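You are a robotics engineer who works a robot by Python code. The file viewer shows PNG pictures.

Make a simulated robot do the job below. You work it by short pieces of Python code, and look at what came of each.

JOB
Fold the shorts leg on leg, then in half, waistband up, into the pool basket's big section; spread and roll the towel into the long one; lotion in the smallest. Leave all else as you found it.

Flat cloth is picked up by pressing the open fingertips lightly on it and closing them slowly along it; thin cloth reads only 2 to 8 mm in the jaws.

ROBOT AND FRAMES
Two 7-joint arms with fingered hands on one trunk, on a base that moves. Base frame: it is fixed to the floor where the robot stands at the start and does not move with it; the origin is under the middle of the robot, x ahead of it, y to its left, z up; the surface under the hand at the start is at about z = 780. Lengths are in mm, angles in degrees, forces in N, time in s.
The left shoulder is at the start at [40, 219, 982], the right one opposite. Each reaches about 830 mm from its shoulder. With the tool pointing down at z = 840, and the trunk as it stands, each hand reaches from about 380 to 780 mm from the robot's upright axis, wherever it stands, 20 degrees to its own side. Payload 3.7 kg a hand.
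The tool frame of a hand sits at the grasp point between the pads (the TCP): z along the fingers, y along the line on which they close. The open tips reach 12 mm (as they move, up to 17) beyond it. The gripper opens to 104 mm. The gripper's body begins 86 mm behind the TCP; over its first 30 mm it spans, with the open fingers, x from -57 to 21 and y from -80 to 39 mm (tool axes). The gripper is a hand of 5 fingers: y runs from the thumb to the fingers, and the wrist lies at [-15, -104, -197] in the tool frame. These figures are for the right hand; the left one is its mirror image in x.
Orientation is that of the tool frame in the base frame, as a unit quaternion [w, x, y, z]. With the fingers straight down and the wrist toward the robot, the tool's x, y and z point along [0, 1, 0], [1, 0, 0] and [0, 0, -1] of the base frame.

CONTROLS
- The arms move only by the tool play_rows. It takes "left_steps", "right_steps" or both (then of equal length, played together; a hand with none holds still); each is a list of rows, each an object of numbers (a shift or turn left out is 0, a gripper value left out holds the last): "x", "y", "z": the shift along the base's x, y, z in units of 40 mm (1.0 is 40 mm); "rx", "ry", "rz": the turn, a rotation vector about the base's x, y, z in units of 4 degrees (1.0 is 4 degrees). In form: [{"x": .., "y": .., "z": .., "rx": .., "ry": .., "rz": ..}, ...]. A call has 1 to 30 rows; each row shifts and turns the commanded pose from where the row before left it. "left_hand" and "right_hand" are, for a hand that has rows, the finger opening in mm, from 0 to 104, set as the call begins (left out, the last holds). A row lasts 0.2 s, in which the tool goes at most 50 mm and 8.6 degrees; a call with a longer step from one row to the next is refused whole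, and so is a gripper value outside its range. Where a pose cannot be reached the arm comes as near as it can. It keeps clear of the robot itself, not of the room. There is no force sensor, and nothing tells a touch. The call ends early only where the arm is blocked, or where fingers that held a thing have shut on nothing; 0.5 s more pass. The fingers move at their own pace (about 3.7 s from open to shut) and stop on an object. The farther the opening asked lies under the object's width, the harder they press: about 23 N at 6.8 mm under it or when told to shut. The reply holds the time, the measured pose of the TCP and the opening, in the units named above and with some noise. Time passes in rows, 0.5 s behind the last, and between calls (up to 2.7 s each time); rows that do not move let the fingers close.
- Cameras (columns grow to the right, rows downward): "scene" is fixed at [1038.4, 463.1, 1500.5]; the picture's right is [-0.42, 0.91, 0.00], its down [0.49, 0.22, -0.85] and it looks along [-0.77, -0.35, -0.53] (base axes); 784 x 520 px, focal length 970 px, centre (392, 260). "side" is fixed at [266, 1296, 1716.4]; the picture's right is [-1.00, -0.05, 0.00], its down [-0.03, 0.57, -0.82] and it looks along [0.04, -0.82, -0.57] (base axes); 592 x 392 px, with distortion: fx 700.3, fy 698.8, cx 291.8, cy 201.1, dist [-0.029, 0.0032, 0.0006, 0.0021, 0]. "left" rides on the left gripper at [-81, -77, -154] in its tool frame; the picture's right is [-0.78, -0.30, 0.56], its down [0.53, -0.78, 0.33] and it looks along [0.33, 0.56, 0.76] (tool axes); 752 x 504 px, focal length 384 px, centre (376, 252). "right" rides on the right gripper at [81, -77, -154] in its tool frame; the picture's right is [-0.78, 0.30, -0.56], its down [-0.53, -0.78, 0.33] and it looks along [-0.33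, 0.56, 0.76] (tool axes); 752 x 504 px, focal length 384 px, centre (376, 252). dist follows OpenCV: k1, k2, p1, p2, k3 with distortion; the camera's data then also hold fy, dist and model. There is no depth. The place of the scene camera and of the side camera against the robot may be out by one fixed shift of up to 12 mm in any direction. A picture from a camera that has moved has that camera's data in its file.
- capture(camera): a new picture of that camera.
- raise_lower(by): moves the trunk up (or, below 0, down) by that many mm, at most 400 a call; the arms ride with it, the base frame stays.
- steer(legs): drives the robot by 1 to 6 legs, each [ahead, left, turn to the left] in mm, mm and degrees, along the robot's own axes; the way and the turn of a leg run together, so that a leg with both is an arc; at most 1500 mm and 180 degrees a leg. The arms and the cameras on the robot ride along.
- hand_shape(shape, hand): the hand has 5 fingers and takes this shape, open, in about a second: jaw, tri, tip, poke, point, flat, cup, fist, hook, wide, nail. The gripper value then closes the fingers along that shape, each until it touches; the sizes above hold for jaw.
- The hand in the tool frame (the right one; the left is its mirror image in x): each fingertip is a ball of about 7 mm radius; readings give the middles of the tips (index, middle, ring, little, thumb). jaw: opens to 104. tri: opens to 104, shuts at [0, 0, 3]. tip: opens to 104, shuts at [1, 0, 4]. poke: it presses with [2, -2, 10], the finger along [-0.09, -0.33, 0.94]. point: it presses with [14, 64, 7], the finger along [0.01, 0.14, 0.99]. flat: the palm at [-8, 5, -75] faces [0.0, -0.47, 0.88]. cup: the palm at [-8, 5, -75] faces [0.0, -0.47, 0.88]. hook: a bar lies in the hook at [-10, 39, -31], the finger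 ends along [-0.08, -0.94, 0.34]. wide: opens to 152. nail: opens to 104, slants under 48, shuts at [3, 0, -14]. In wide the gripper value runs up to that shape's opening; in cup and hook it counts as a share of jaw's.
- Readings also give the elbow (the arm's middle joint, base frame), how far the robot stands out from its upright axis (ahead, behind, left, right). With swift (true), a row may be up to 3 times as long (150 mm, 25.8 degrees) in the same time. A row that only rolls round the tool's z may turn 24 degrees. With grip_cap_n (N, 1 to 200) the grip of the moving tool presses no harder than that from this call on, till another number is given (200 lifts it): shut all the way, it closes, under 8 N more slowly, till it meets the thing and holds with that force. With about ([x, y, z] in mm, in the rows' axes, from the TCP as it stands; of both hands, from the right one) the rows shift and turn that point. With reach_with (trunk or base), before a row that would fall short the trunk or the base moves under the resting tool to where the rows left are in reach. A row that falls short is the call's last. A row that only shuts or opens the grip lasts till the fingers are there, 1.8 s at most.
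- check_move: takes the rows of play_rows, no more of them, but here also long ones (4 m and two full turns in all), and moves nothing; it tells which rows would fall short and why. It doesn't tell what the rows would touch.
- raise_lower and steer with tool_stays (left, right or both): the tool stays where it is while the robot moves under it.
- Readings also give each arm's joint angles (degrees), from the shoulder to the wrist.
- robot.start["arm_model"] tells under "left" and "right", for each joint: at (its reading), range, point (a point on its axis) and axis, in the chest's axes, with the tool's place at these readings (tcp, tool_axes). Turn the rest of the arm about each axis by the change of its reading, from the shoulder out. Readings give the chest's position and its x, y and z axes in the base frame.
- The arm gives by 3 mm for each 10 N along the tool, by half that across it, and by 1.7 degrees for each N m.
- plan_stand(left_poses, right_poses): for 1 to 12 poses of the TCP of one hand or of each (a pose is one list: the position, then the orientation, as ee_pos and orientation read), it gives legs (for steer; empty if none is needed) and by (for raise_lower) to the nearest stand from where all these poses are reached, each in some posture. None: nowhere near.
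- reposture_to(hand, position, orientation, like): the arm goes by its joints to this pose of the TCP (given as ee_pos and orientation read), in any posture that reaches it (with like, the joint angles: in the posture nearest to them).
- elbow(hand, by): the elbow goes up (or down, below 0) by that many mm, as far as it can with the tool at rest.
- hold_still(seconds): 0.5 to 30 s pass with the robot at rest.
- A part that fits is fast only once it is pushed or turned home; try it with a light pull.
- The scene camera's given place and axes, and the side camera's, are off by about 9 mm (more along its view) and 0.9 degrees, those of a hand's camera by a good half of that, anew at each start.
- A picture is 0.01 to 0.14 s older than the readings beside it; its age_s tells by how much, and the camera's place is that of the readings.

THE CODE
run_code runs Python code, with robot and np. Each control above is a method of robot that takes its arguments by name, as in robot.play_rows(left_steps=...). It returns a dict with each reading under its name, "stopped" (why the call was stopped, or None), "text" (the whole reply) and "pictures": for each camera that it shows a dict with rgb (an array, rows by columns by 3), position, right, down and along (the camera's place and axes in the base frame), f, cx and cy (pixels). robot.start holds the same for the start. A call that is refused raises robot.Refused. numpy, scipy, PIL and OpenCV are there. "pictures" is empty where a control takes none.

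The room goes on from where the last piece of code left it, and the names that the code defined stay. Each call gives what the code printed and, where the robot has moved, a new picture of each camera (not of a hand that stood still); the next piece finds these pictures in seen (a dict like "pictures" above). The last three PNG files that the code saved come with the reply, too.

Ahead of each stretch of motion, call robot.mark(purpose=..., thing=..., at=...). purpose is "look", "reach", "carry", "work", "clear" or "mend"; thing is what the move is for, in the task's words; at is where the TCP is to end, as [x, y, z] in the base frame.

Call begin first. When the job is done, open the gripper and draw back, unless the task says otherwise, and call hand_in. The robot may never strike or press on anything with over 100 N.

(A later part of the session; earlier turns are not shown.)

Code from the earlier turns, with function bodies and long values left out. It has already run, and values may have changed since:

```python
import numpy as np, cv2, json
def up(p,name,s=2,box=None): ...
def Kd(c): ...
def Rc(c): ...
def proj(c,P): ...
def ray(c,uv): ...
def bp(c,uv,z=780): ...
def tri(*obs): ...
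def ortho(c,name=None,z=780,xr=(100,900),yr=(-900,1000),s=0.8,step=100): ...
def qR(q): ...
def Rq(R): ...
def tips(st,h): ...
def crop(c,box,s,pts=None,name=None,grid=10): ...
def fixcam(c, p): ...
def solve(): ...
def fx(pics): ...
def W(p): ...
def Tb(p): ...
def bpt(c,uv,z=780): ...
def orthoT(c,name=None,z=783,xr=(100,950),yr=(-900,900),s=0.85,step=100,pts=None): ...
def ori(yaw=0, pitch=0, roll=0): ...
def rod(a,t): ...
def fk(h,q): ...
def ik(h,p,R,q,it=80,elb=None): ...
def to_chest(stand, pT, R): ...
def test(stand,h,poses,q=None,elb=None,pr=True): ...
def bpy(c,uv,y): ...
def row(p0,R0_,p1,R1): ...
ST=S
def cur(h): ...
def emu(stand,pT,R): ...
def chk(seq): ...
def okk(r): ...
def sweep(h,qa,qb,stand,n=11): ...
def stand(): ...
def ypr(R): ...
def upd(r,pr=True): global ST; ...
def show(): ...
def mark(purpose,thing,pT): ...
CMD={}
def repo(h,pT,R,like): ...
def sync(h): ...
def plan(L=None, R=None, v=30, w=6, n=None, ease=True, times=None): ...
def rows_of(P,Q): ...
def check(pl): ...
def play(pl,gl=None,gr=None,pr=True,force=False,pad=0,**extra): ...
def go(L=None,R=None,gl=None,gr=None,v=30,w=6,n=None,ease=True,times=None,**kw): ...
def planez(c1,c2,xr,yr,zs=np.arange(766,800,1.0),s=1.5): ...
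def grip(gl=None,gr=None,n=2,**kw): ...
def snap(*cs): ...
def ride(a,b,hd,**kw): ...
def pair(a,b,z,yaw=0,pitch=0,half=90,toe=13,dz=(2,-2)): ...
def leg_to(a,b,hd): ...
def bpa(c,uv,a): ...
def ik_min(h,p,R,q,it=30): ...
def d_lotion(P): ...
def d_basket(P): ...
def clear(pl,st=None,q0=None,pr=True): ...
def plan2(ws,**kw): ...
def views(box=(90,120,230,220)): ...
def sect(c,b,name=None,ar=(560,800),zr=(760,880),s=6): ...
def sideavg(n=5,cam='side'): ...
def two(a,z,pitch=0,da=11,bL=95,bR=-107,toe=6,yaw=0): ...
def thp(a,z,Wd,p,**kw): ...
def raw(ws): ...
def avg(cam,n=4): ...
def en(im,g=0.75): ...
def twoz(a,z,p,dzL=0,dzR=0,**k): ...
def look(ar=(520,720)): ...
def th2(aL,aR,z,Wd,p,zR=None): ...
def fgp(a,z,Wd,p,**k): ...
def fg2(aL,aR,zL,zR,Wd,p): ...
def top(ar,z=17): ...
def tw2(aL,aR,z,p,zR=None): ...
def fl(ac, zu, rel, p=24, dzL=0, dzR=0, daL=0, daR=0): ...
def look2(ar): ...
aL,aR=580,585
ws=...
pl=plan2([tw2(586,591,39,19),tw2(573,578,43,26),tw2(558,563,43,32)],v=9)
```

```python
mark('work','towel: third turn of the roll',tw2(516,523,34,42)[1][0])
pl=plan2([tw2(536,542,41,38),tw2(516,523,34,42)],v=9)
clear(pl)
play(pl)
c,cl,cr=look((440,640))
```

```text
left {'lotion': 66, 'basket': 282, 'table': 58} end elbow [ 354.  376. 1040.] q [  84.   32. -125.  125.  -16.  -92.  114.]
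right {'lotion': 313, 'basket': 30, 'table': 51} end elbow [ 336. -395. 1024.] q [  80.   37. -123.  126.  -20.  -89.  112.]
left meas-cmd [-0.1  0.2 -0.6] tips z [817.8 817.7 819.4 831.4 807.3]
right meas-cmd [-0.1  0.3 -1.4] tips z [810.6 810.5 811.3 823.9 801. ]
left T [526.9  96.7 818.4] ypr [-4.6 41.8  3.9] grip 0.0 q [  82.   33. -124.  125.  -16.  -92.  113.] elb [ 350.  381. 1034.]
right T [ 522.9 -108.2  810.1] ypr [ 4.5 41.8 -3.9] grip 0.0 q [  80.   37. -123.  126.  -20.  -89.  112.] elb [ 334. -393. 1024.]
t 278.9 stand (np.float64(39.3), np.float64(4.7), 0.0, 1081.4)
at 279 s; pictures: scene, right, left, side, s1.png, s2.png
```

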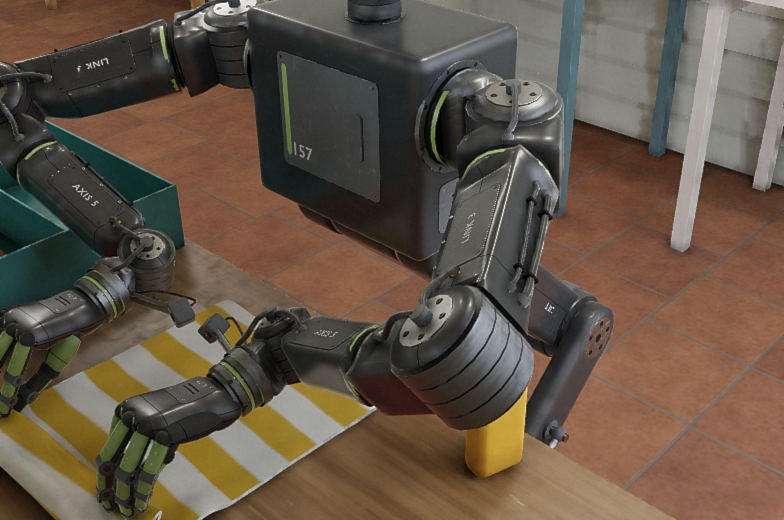

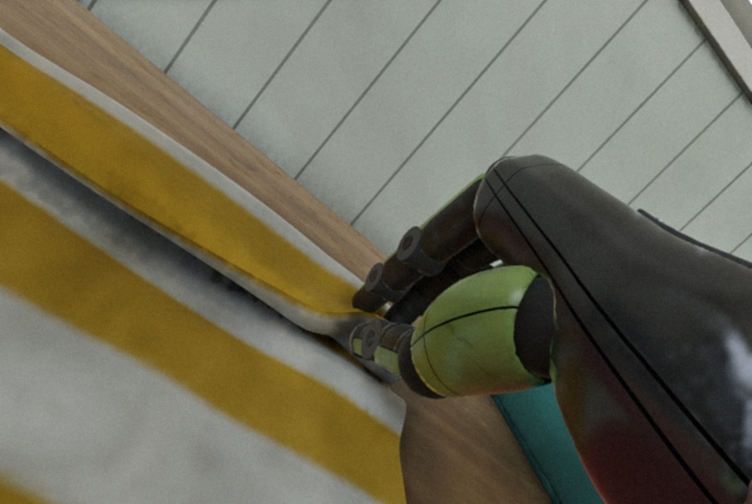

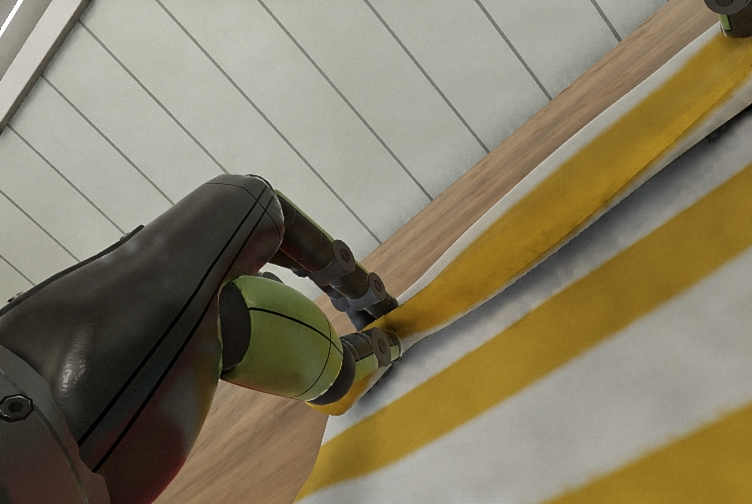

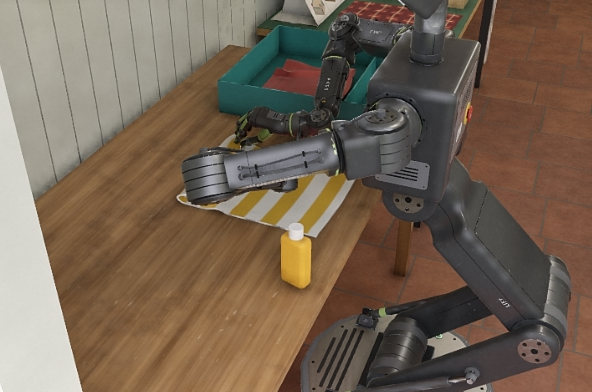

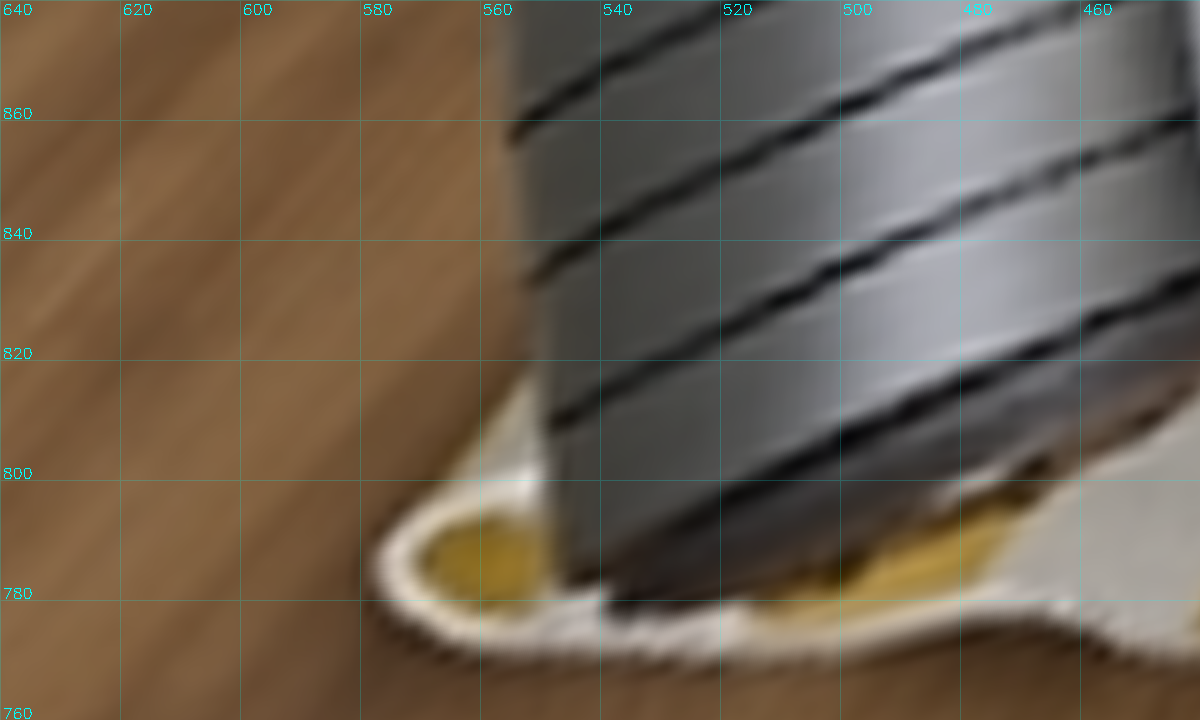

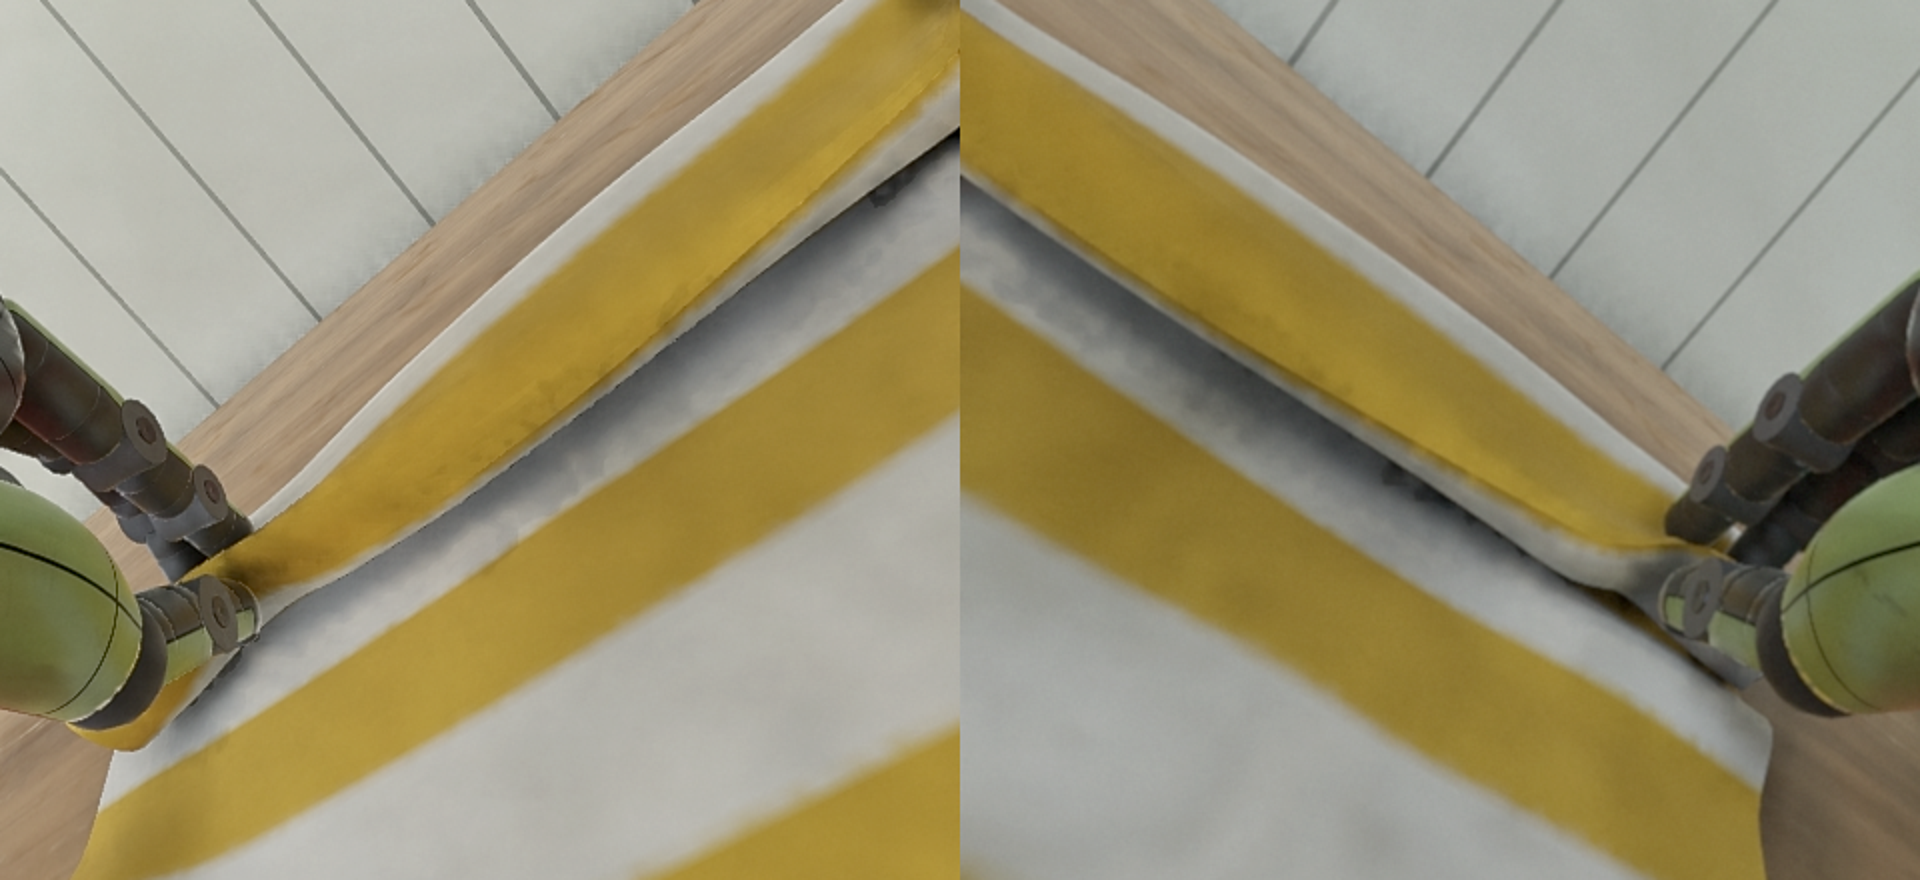

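```python
mark('clear','towel: slide the thumbs out',tw2(488,495,40,37)[1][0])
play(raw([tw2(518,525,34,42),tw2(520,527,34,42),tw2(521,528,34,42),tw2(521,528,34,42),tw2(520,527,34,42)]),21,21,pr=False)
kw=dict(bL=95,bR=-107)
hv=th2(528,534,66,38,-15)
pl=plan2([tw2(502,509,35,41),tw2(486,493,42,36),tw2(492,499,66,20),hv],v=14)
clear(pl)
play(pl,pr=False)
mark('reach','towel: stand back for the next turns',hv[1][0])
r=upd(robot.steer(legs=[leg_to(-85,4.7,0)],tool_stays='both')); sync('left');sync('right')
c,cl,cr=top((440,620),20)
```

```text
left {'lotion': 58, 'basket': 281, 'table': 58} end elbow [ 362.  363. 1120.] q [  99.   30. -105.   93.   78.  -66.   61.]
right {'lotion': 303, 'basket': 30, 'table': 51} end elbow [ 354. -372. 1117.] q [  99.   33. -106.   95.   77.  -65.   61.]
left T [565.4  95.6 847.4] ypr [ -6.  -15.   -1.7] grip 21.8 q [  93.   14. -100.   50.   88.  -64.   33.] elb [ 267.  278. 1094.]
right T [ 561.1 -107.3  838.6] ypr [  5.6 -14.8   1.6] grip 21.8 q [  92.   16. -101.   53.   87.  -63.   34.] elb [ 262. -287. 1091.]
t 287.6 stand (np.float64(-86.2), np.float64(4.3), -0.3, 1082.2)
[ 523.   24. 1021.] [ 521.  -39. 1002.]
at 288 s; pictures: scene, right, left, side, s1.png, s3.png
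```

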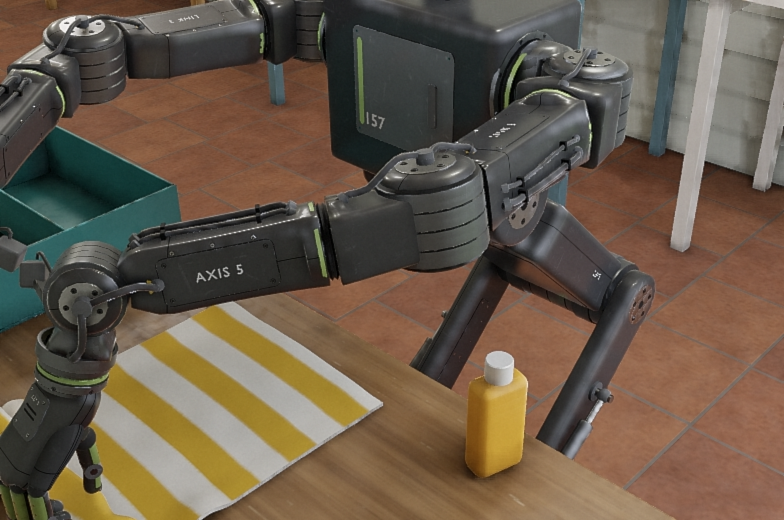

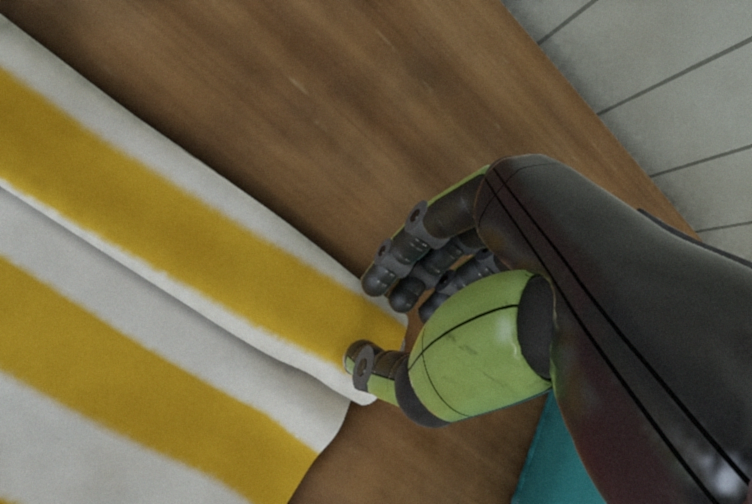

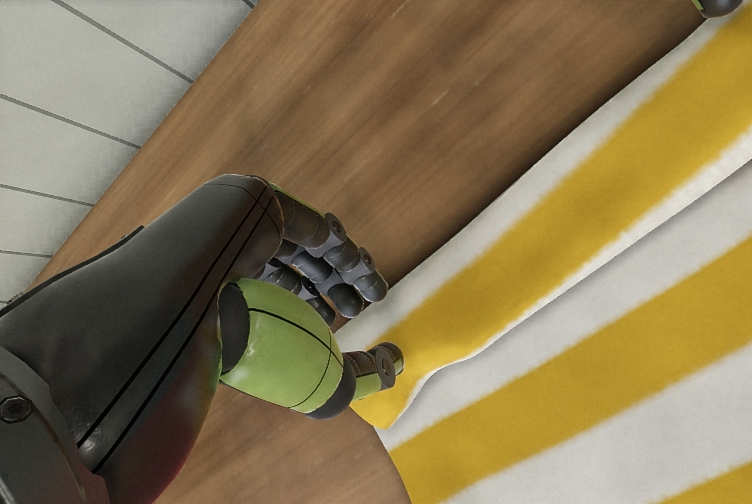

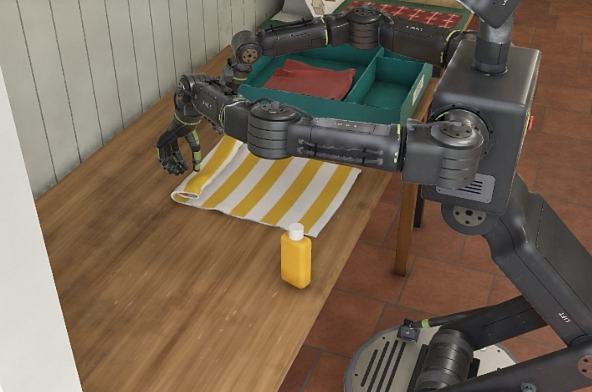

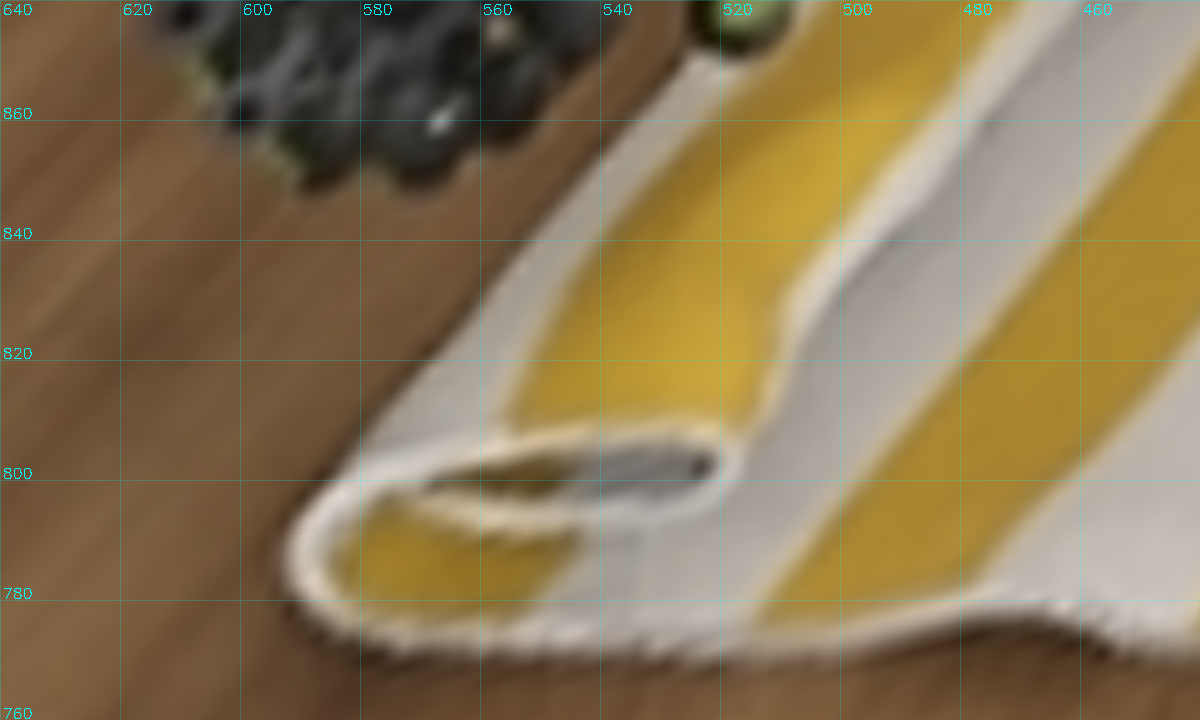

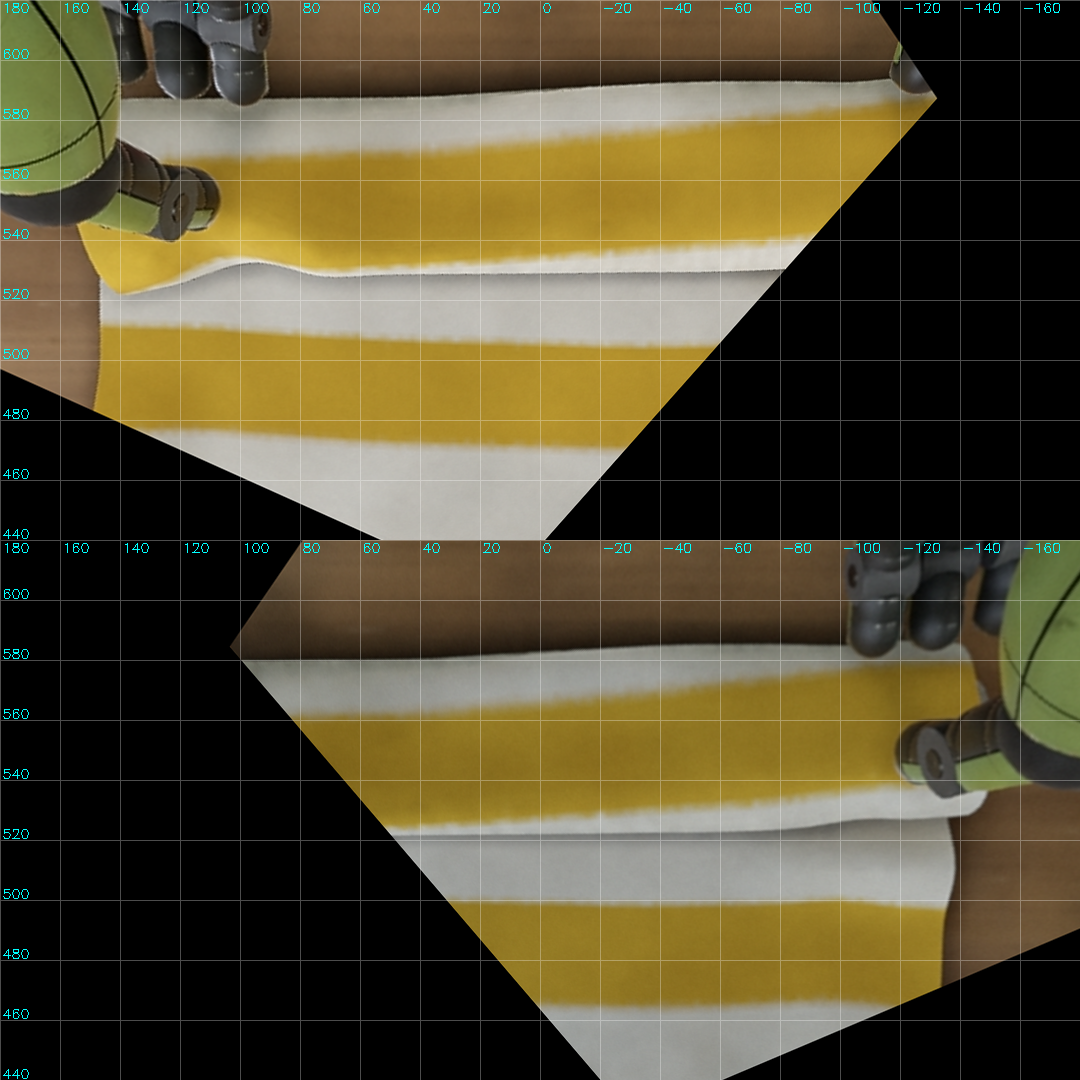

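```python
def pinch_back(aL,aR,zt,W0,slide=4,zf0=8.5,zend=7):
    global kw
    kw=dict(bL=95,bR=-107)
    p0=-np.degrees(np.arcsin((zt-zf0)/(W0+15.5)))
    mark('reach','towel: pinch the back of the roll',th2(aL,aR,zt,W0,p0)[1][0])
    play(plan2([th2(aL,aR,zt+32,W0,p0),th2(aL,aR,zt,W0,p0)],v=10),W0,W0,pr=False)
    n=int(np.ceil(W0/5.6));ws=[];pp=p0
    for k in range(1,n+2):
        w_=max(W0-5.6*k,0);u=min(1,k*5.6/W0);uu=max(0,(u-0.2)/0.8)
        z=zt+max(0,u-0.6)/0.4*4+(2 if k>n else 0)
        zf=zf0+(zt+zend-zf0)*uu**1.15+(2.5 if k>n else 0)
        p=np.degrees(np.arcsin(np.clip((zf-z)/(w_+15.5),-1,1)));p=np.clip(p,pp-8,pp+8);pp=p
        d=slide*min(1,u/0.7);ws.append(th2(aL+d,aR+d,z,w_,p))
    mark('work','towel: roll it a turn further',ws[-1][1][0])
    play(raw(ws),0,0,pad=1)
pinch_back(546,554,21,31,slide=6)
c,cl,cr=look((440,640))
```

```text
left meas-cmd [-1.5 -0.1  0.6] tips z [814.2 813.9 818.7 831.6 810.7]
right meas-cmd [-0.3  1.1  0.1] tips z [806.3 806.4 810.3 823.1 803.7]
left T [568.1  94.9 818.2] ypr [-5.9 13.1  1.3] grip 0.0 q [  92.   25. -111.   82.   42.  -48.   79.] elb [ 250.  340. 1085.]
right T [ 566.3 -105.9  810.2] ypr [ 5.8 12.9 -1.3] grip 0.0 q [  91.   27. -110.   83.   40.  -47.   78.] elb [ 243. -346. 1078.]
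t 292.5 stand (np.float64(-86.1), np.float64(4.3), -0.3, 1079.6)
at 293 s; pictures: scene, right, left, side, s1.png, s2.png
```

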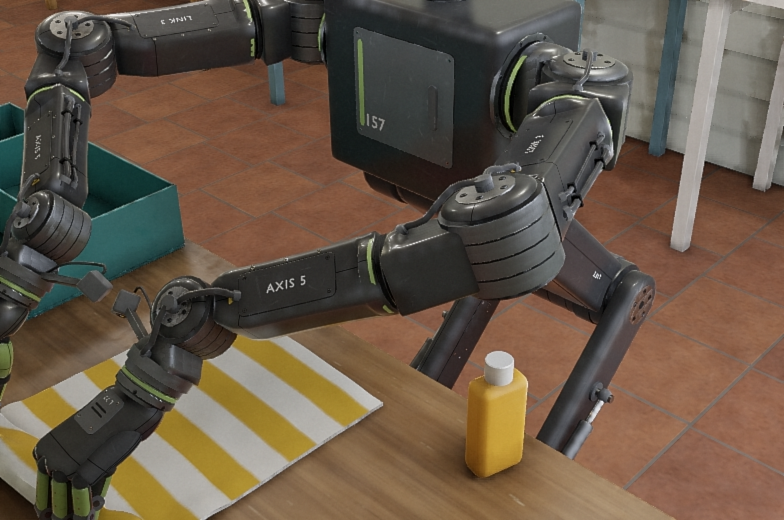

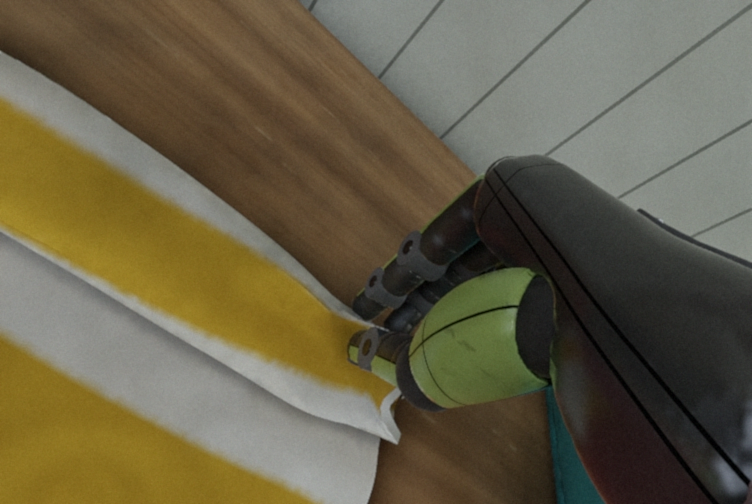

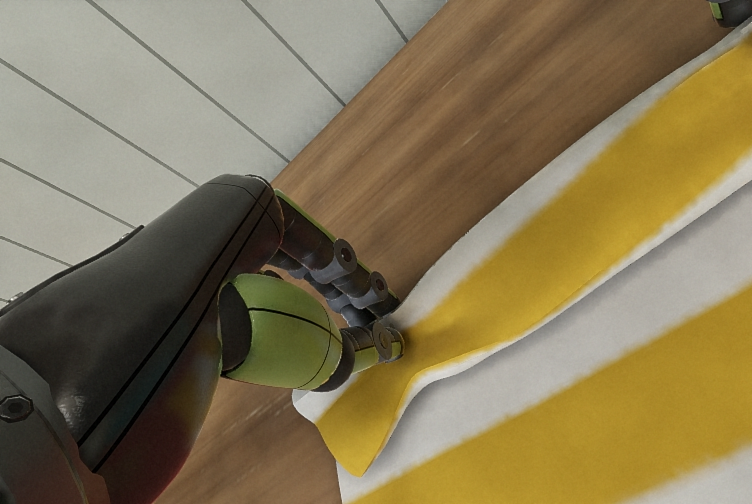

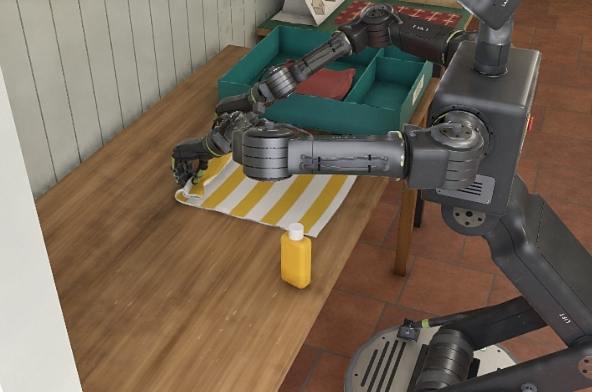

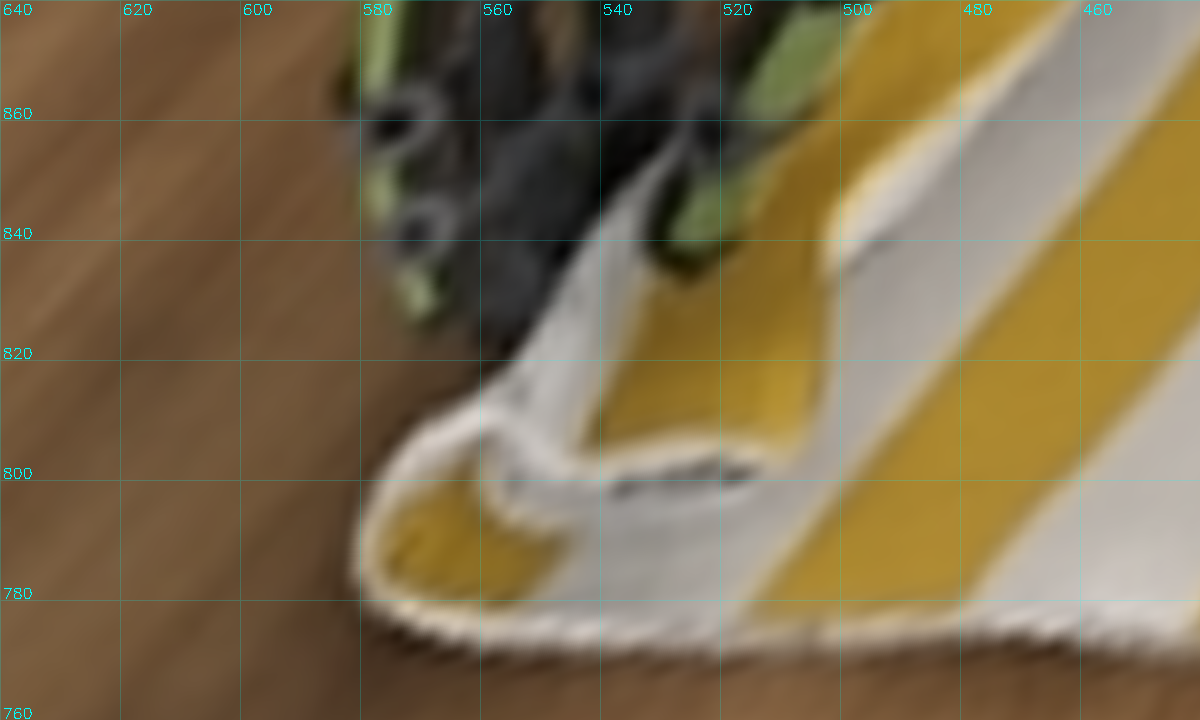

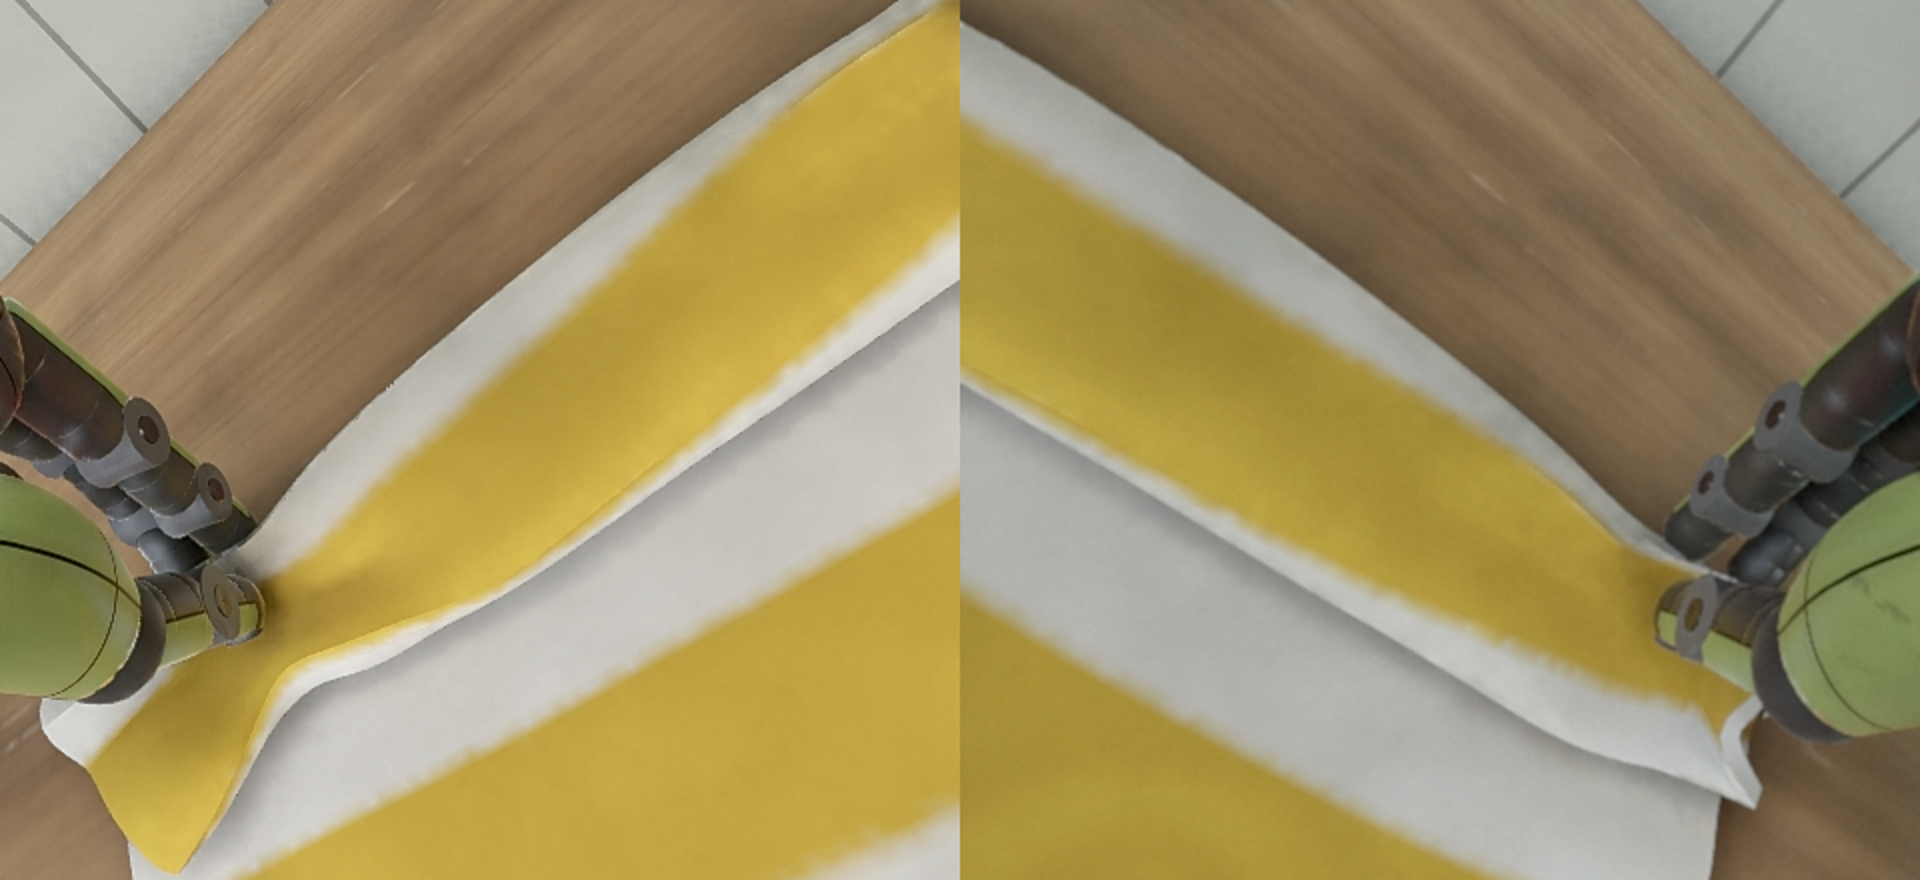

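```python
def carry(eL,eR,ztop,zend=35):
    global kw
    kw=dict(bL=96.5,bR=-108.5)
    sL,sR=CMD['left'][0][0]-11,CMD['right'][0][0]; z0=CMD['right'][0][2]-777.5
    ws=[]
    for u,z,p in [(0.12,z0+0.65*(ztop-z0),19),(0.33,ztop,27),(0.6,ztop-1,35),(0.83,zend+0.55*(ztop-zend),40),(1,zend,42)]:
        ws.append(tw2(sL+u*(eL-sL),sR+u*(eR-sR),z,p))
    mark('work','towel: roll it a turn further',ws[-1][1][0])
    pl=plan2(ws,v=10);clear(pl);play(pl)
carry(472,479,47)
c,cl,cr=look((420,620))
```

```text
left {'lotion': 5, 'basket': 282, 'table': 59} end elbow [ 223.  382. 1024.] q [  80.   34. -114.  110.  -14.  -76.  108.]
right {'lotion': 299, 'basket': 26, 'table': 52} end elbow [ 208. -394. 1012.] q [  77.   37. -112.  111.  -17.  -73.  107.]
left meas-cmd [-0.4 -0.7  0.3] tips z [820.3 820.7 822.2 834.  810.2]
right meas-cmd [-0.2  0.2  0.3] tips z [812.4 812.9 813.3 825.9 801.6]
left T [482.6  95.8 820.3] ypr [-4.4 41.7  4.1] grip 0.0 q [  79.   34. -113.  111.  -14.  -76.  108.] elb [ 222.  383. 1023.]
right T [ 478.8 -108.3  812.8] ypr [ 4.6 41.8 -3.9] grip 0.0 q [  77.   37. -112.  111.  -17.  -73.  107.] elb [ 207. -394. 1015.]
t 296.1 stand (np.float64(-86.1), np.float64(4.3), -0.3, 1082.1)
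at 298 s; pictures: scene, right, left, side, s1.png, s2.png
```

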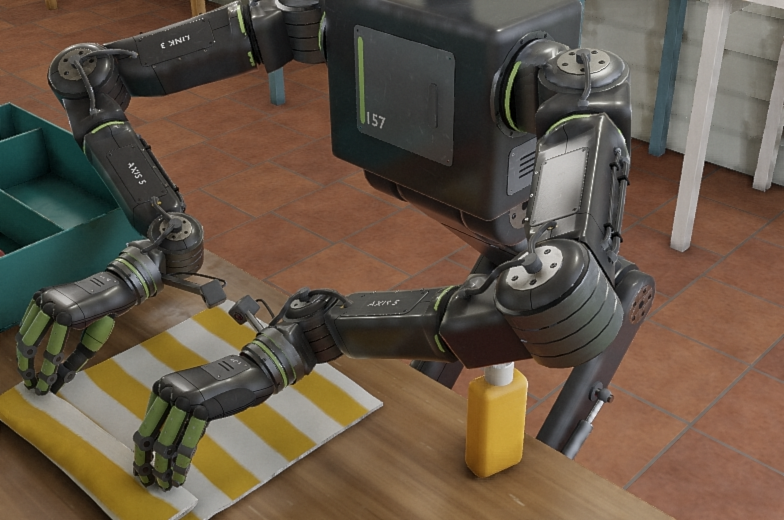

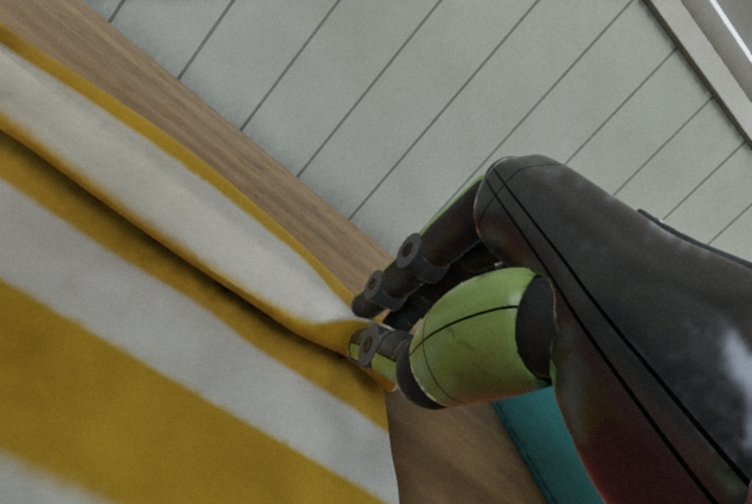

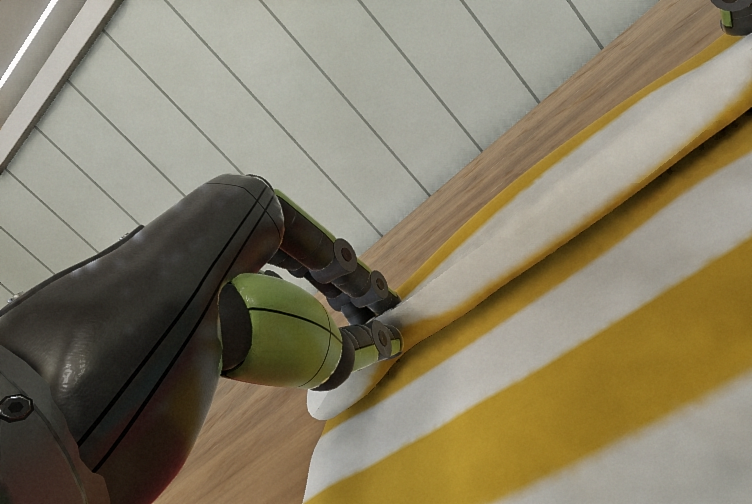

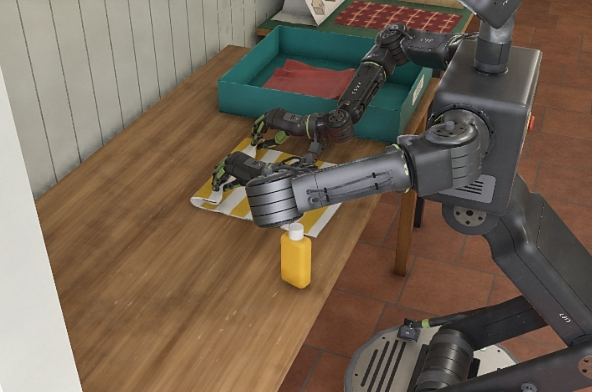

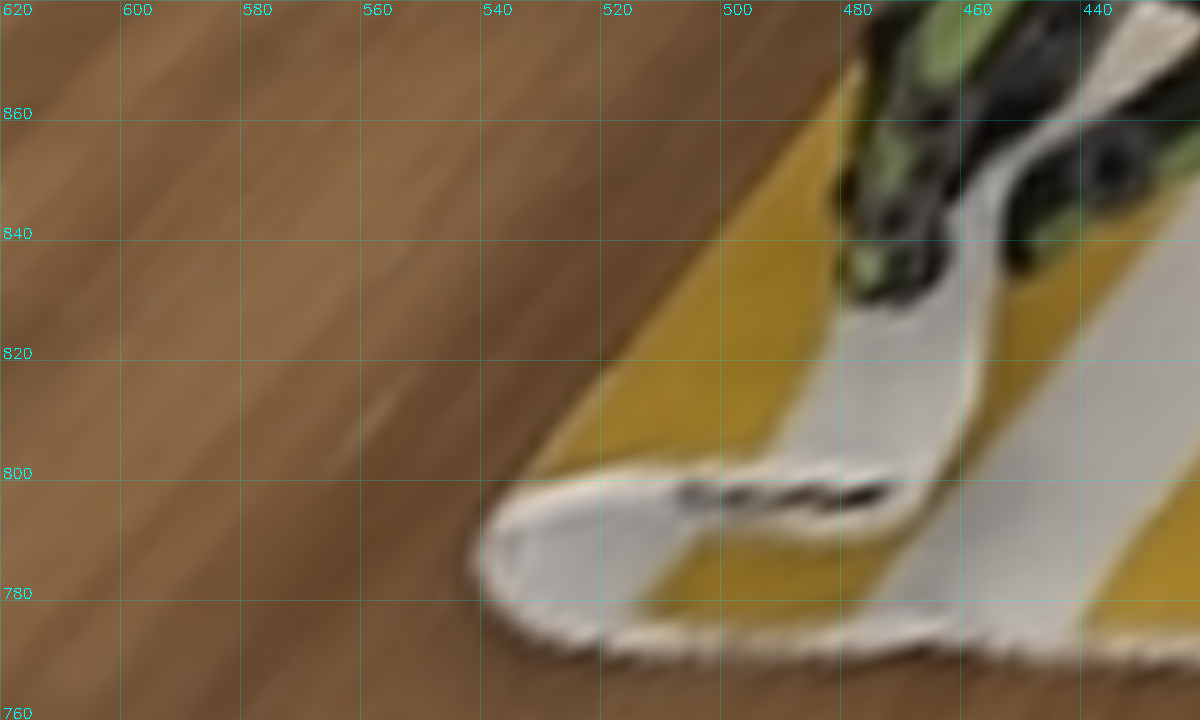

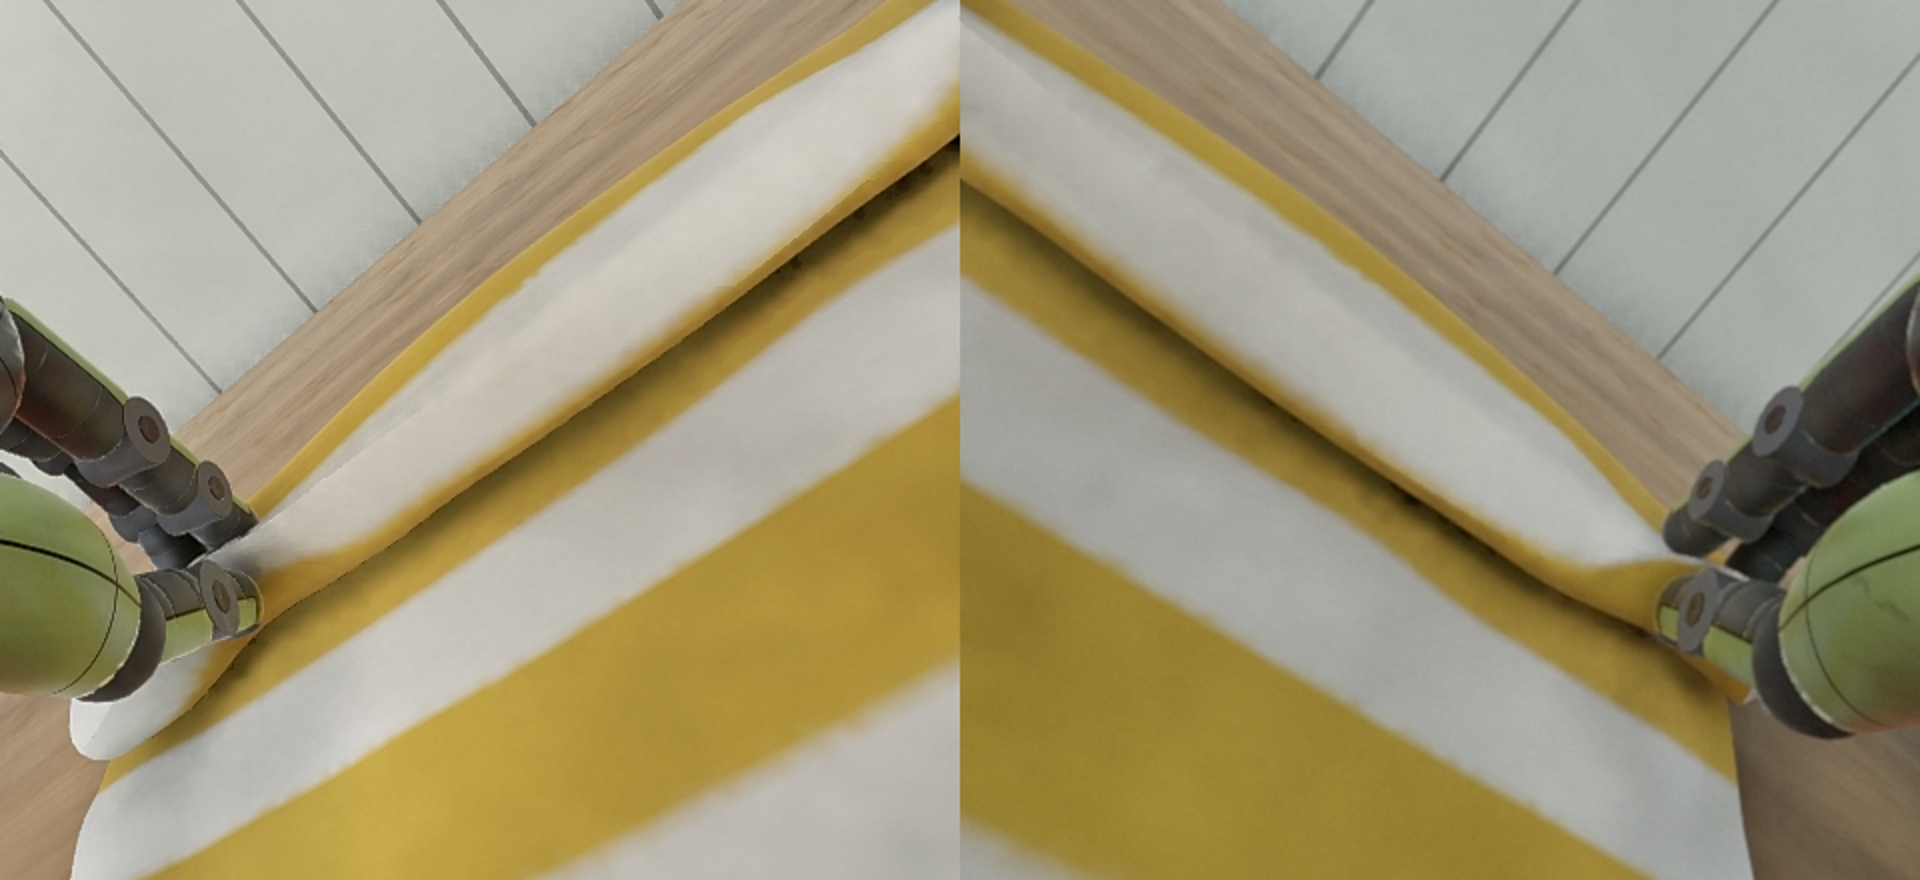

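```python
P=snap('scene')
orthoT(P['scene'],'s1.png',800,(180,620),(-200,380),2.2,20)
crop(P['scene'],(380,220,660,500),4,None,'s2.png')
def simclear(st,seq):
    # first move the trunk under the resting tools, then run seq
    q={h:np.array(ST[h+'_joint angles']) for h in ('left','right')}
    s0=np.array(stand())
    for u in np.linspace(0,1,8)[1:]:
        for h in q:
            p,Rm=to_chest(tuple(s0+u*(np.array(st)-s0)),*CMD[h]); q[h],_=ik_min(h,p,Rm,q[h])
    return clear(plan2(seq,v=15),st=st,q0=q)
for z in (1082,1130,1170,1210):
    print(z); simclear((-86,4,0,z),[tw2(445,450,40,38),tw2(500,505,30,-15),tw2(480,485,45,25),tw2(410,415,35,42),tw2(380,385,40,38),tw2(440,445,30,-15),tw2(340,345,35,42),tw2(310,315,40,38)])
print(ST['trunk travel left (down, up)'])
```

```text
1082
left {'lotion': 4, 'basket': 282, 'table': 59} end elbow [ 224.  376. 1020.] q [  79.   32. -125.  139.  -16. -105.  110.]
right {'lotion': 285, 'basket': 25, 'table': 52} end elbow [ 206. -396. 1006.] q [  76.   37. -125.  140.  -22. -103.  108.]
1130
left {'lotion': 16, 'basket': 282, 'table': 59} end elbow [ 220.  370. 1039.] q [  73.   31. -129.  132.  -22. -103.  113.]
right {'lotion': 285, 'basket': 35, 'table': 52} end elbow [ 201. -389. 1027.] q [  70.   36. -128.  132.  -27. -101.  111.]
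1170
left {'lotion': 26, 'basket': 282, 'table': 59} end elbow [ 215.  362. 1057.] q [  69.   29. -131.  125.  -26. -102.  117.]
right {'lotion': 285, 'basket': 45, 'table': 52} end elbow [ 197. -381. 1046.] q [  66.   34. -129.  125.  -31.  -99.  115.]
1210
left {'lotion': 36, 'basket': 282, 'table': 59} end elbow [ 211.  351. 1077.] q [  65.   27. -133.  118.  -28. -100.  121.]
right {'lotion': 285, 'basket': 55, 'table': 52} end elbow [ 193. -369. 1066.] q [  62.   31. -131.  118.  -33.  -97.  119.]
[-320.0, 152.0]
at 301 s; pictures: s1.png, s2.png
```

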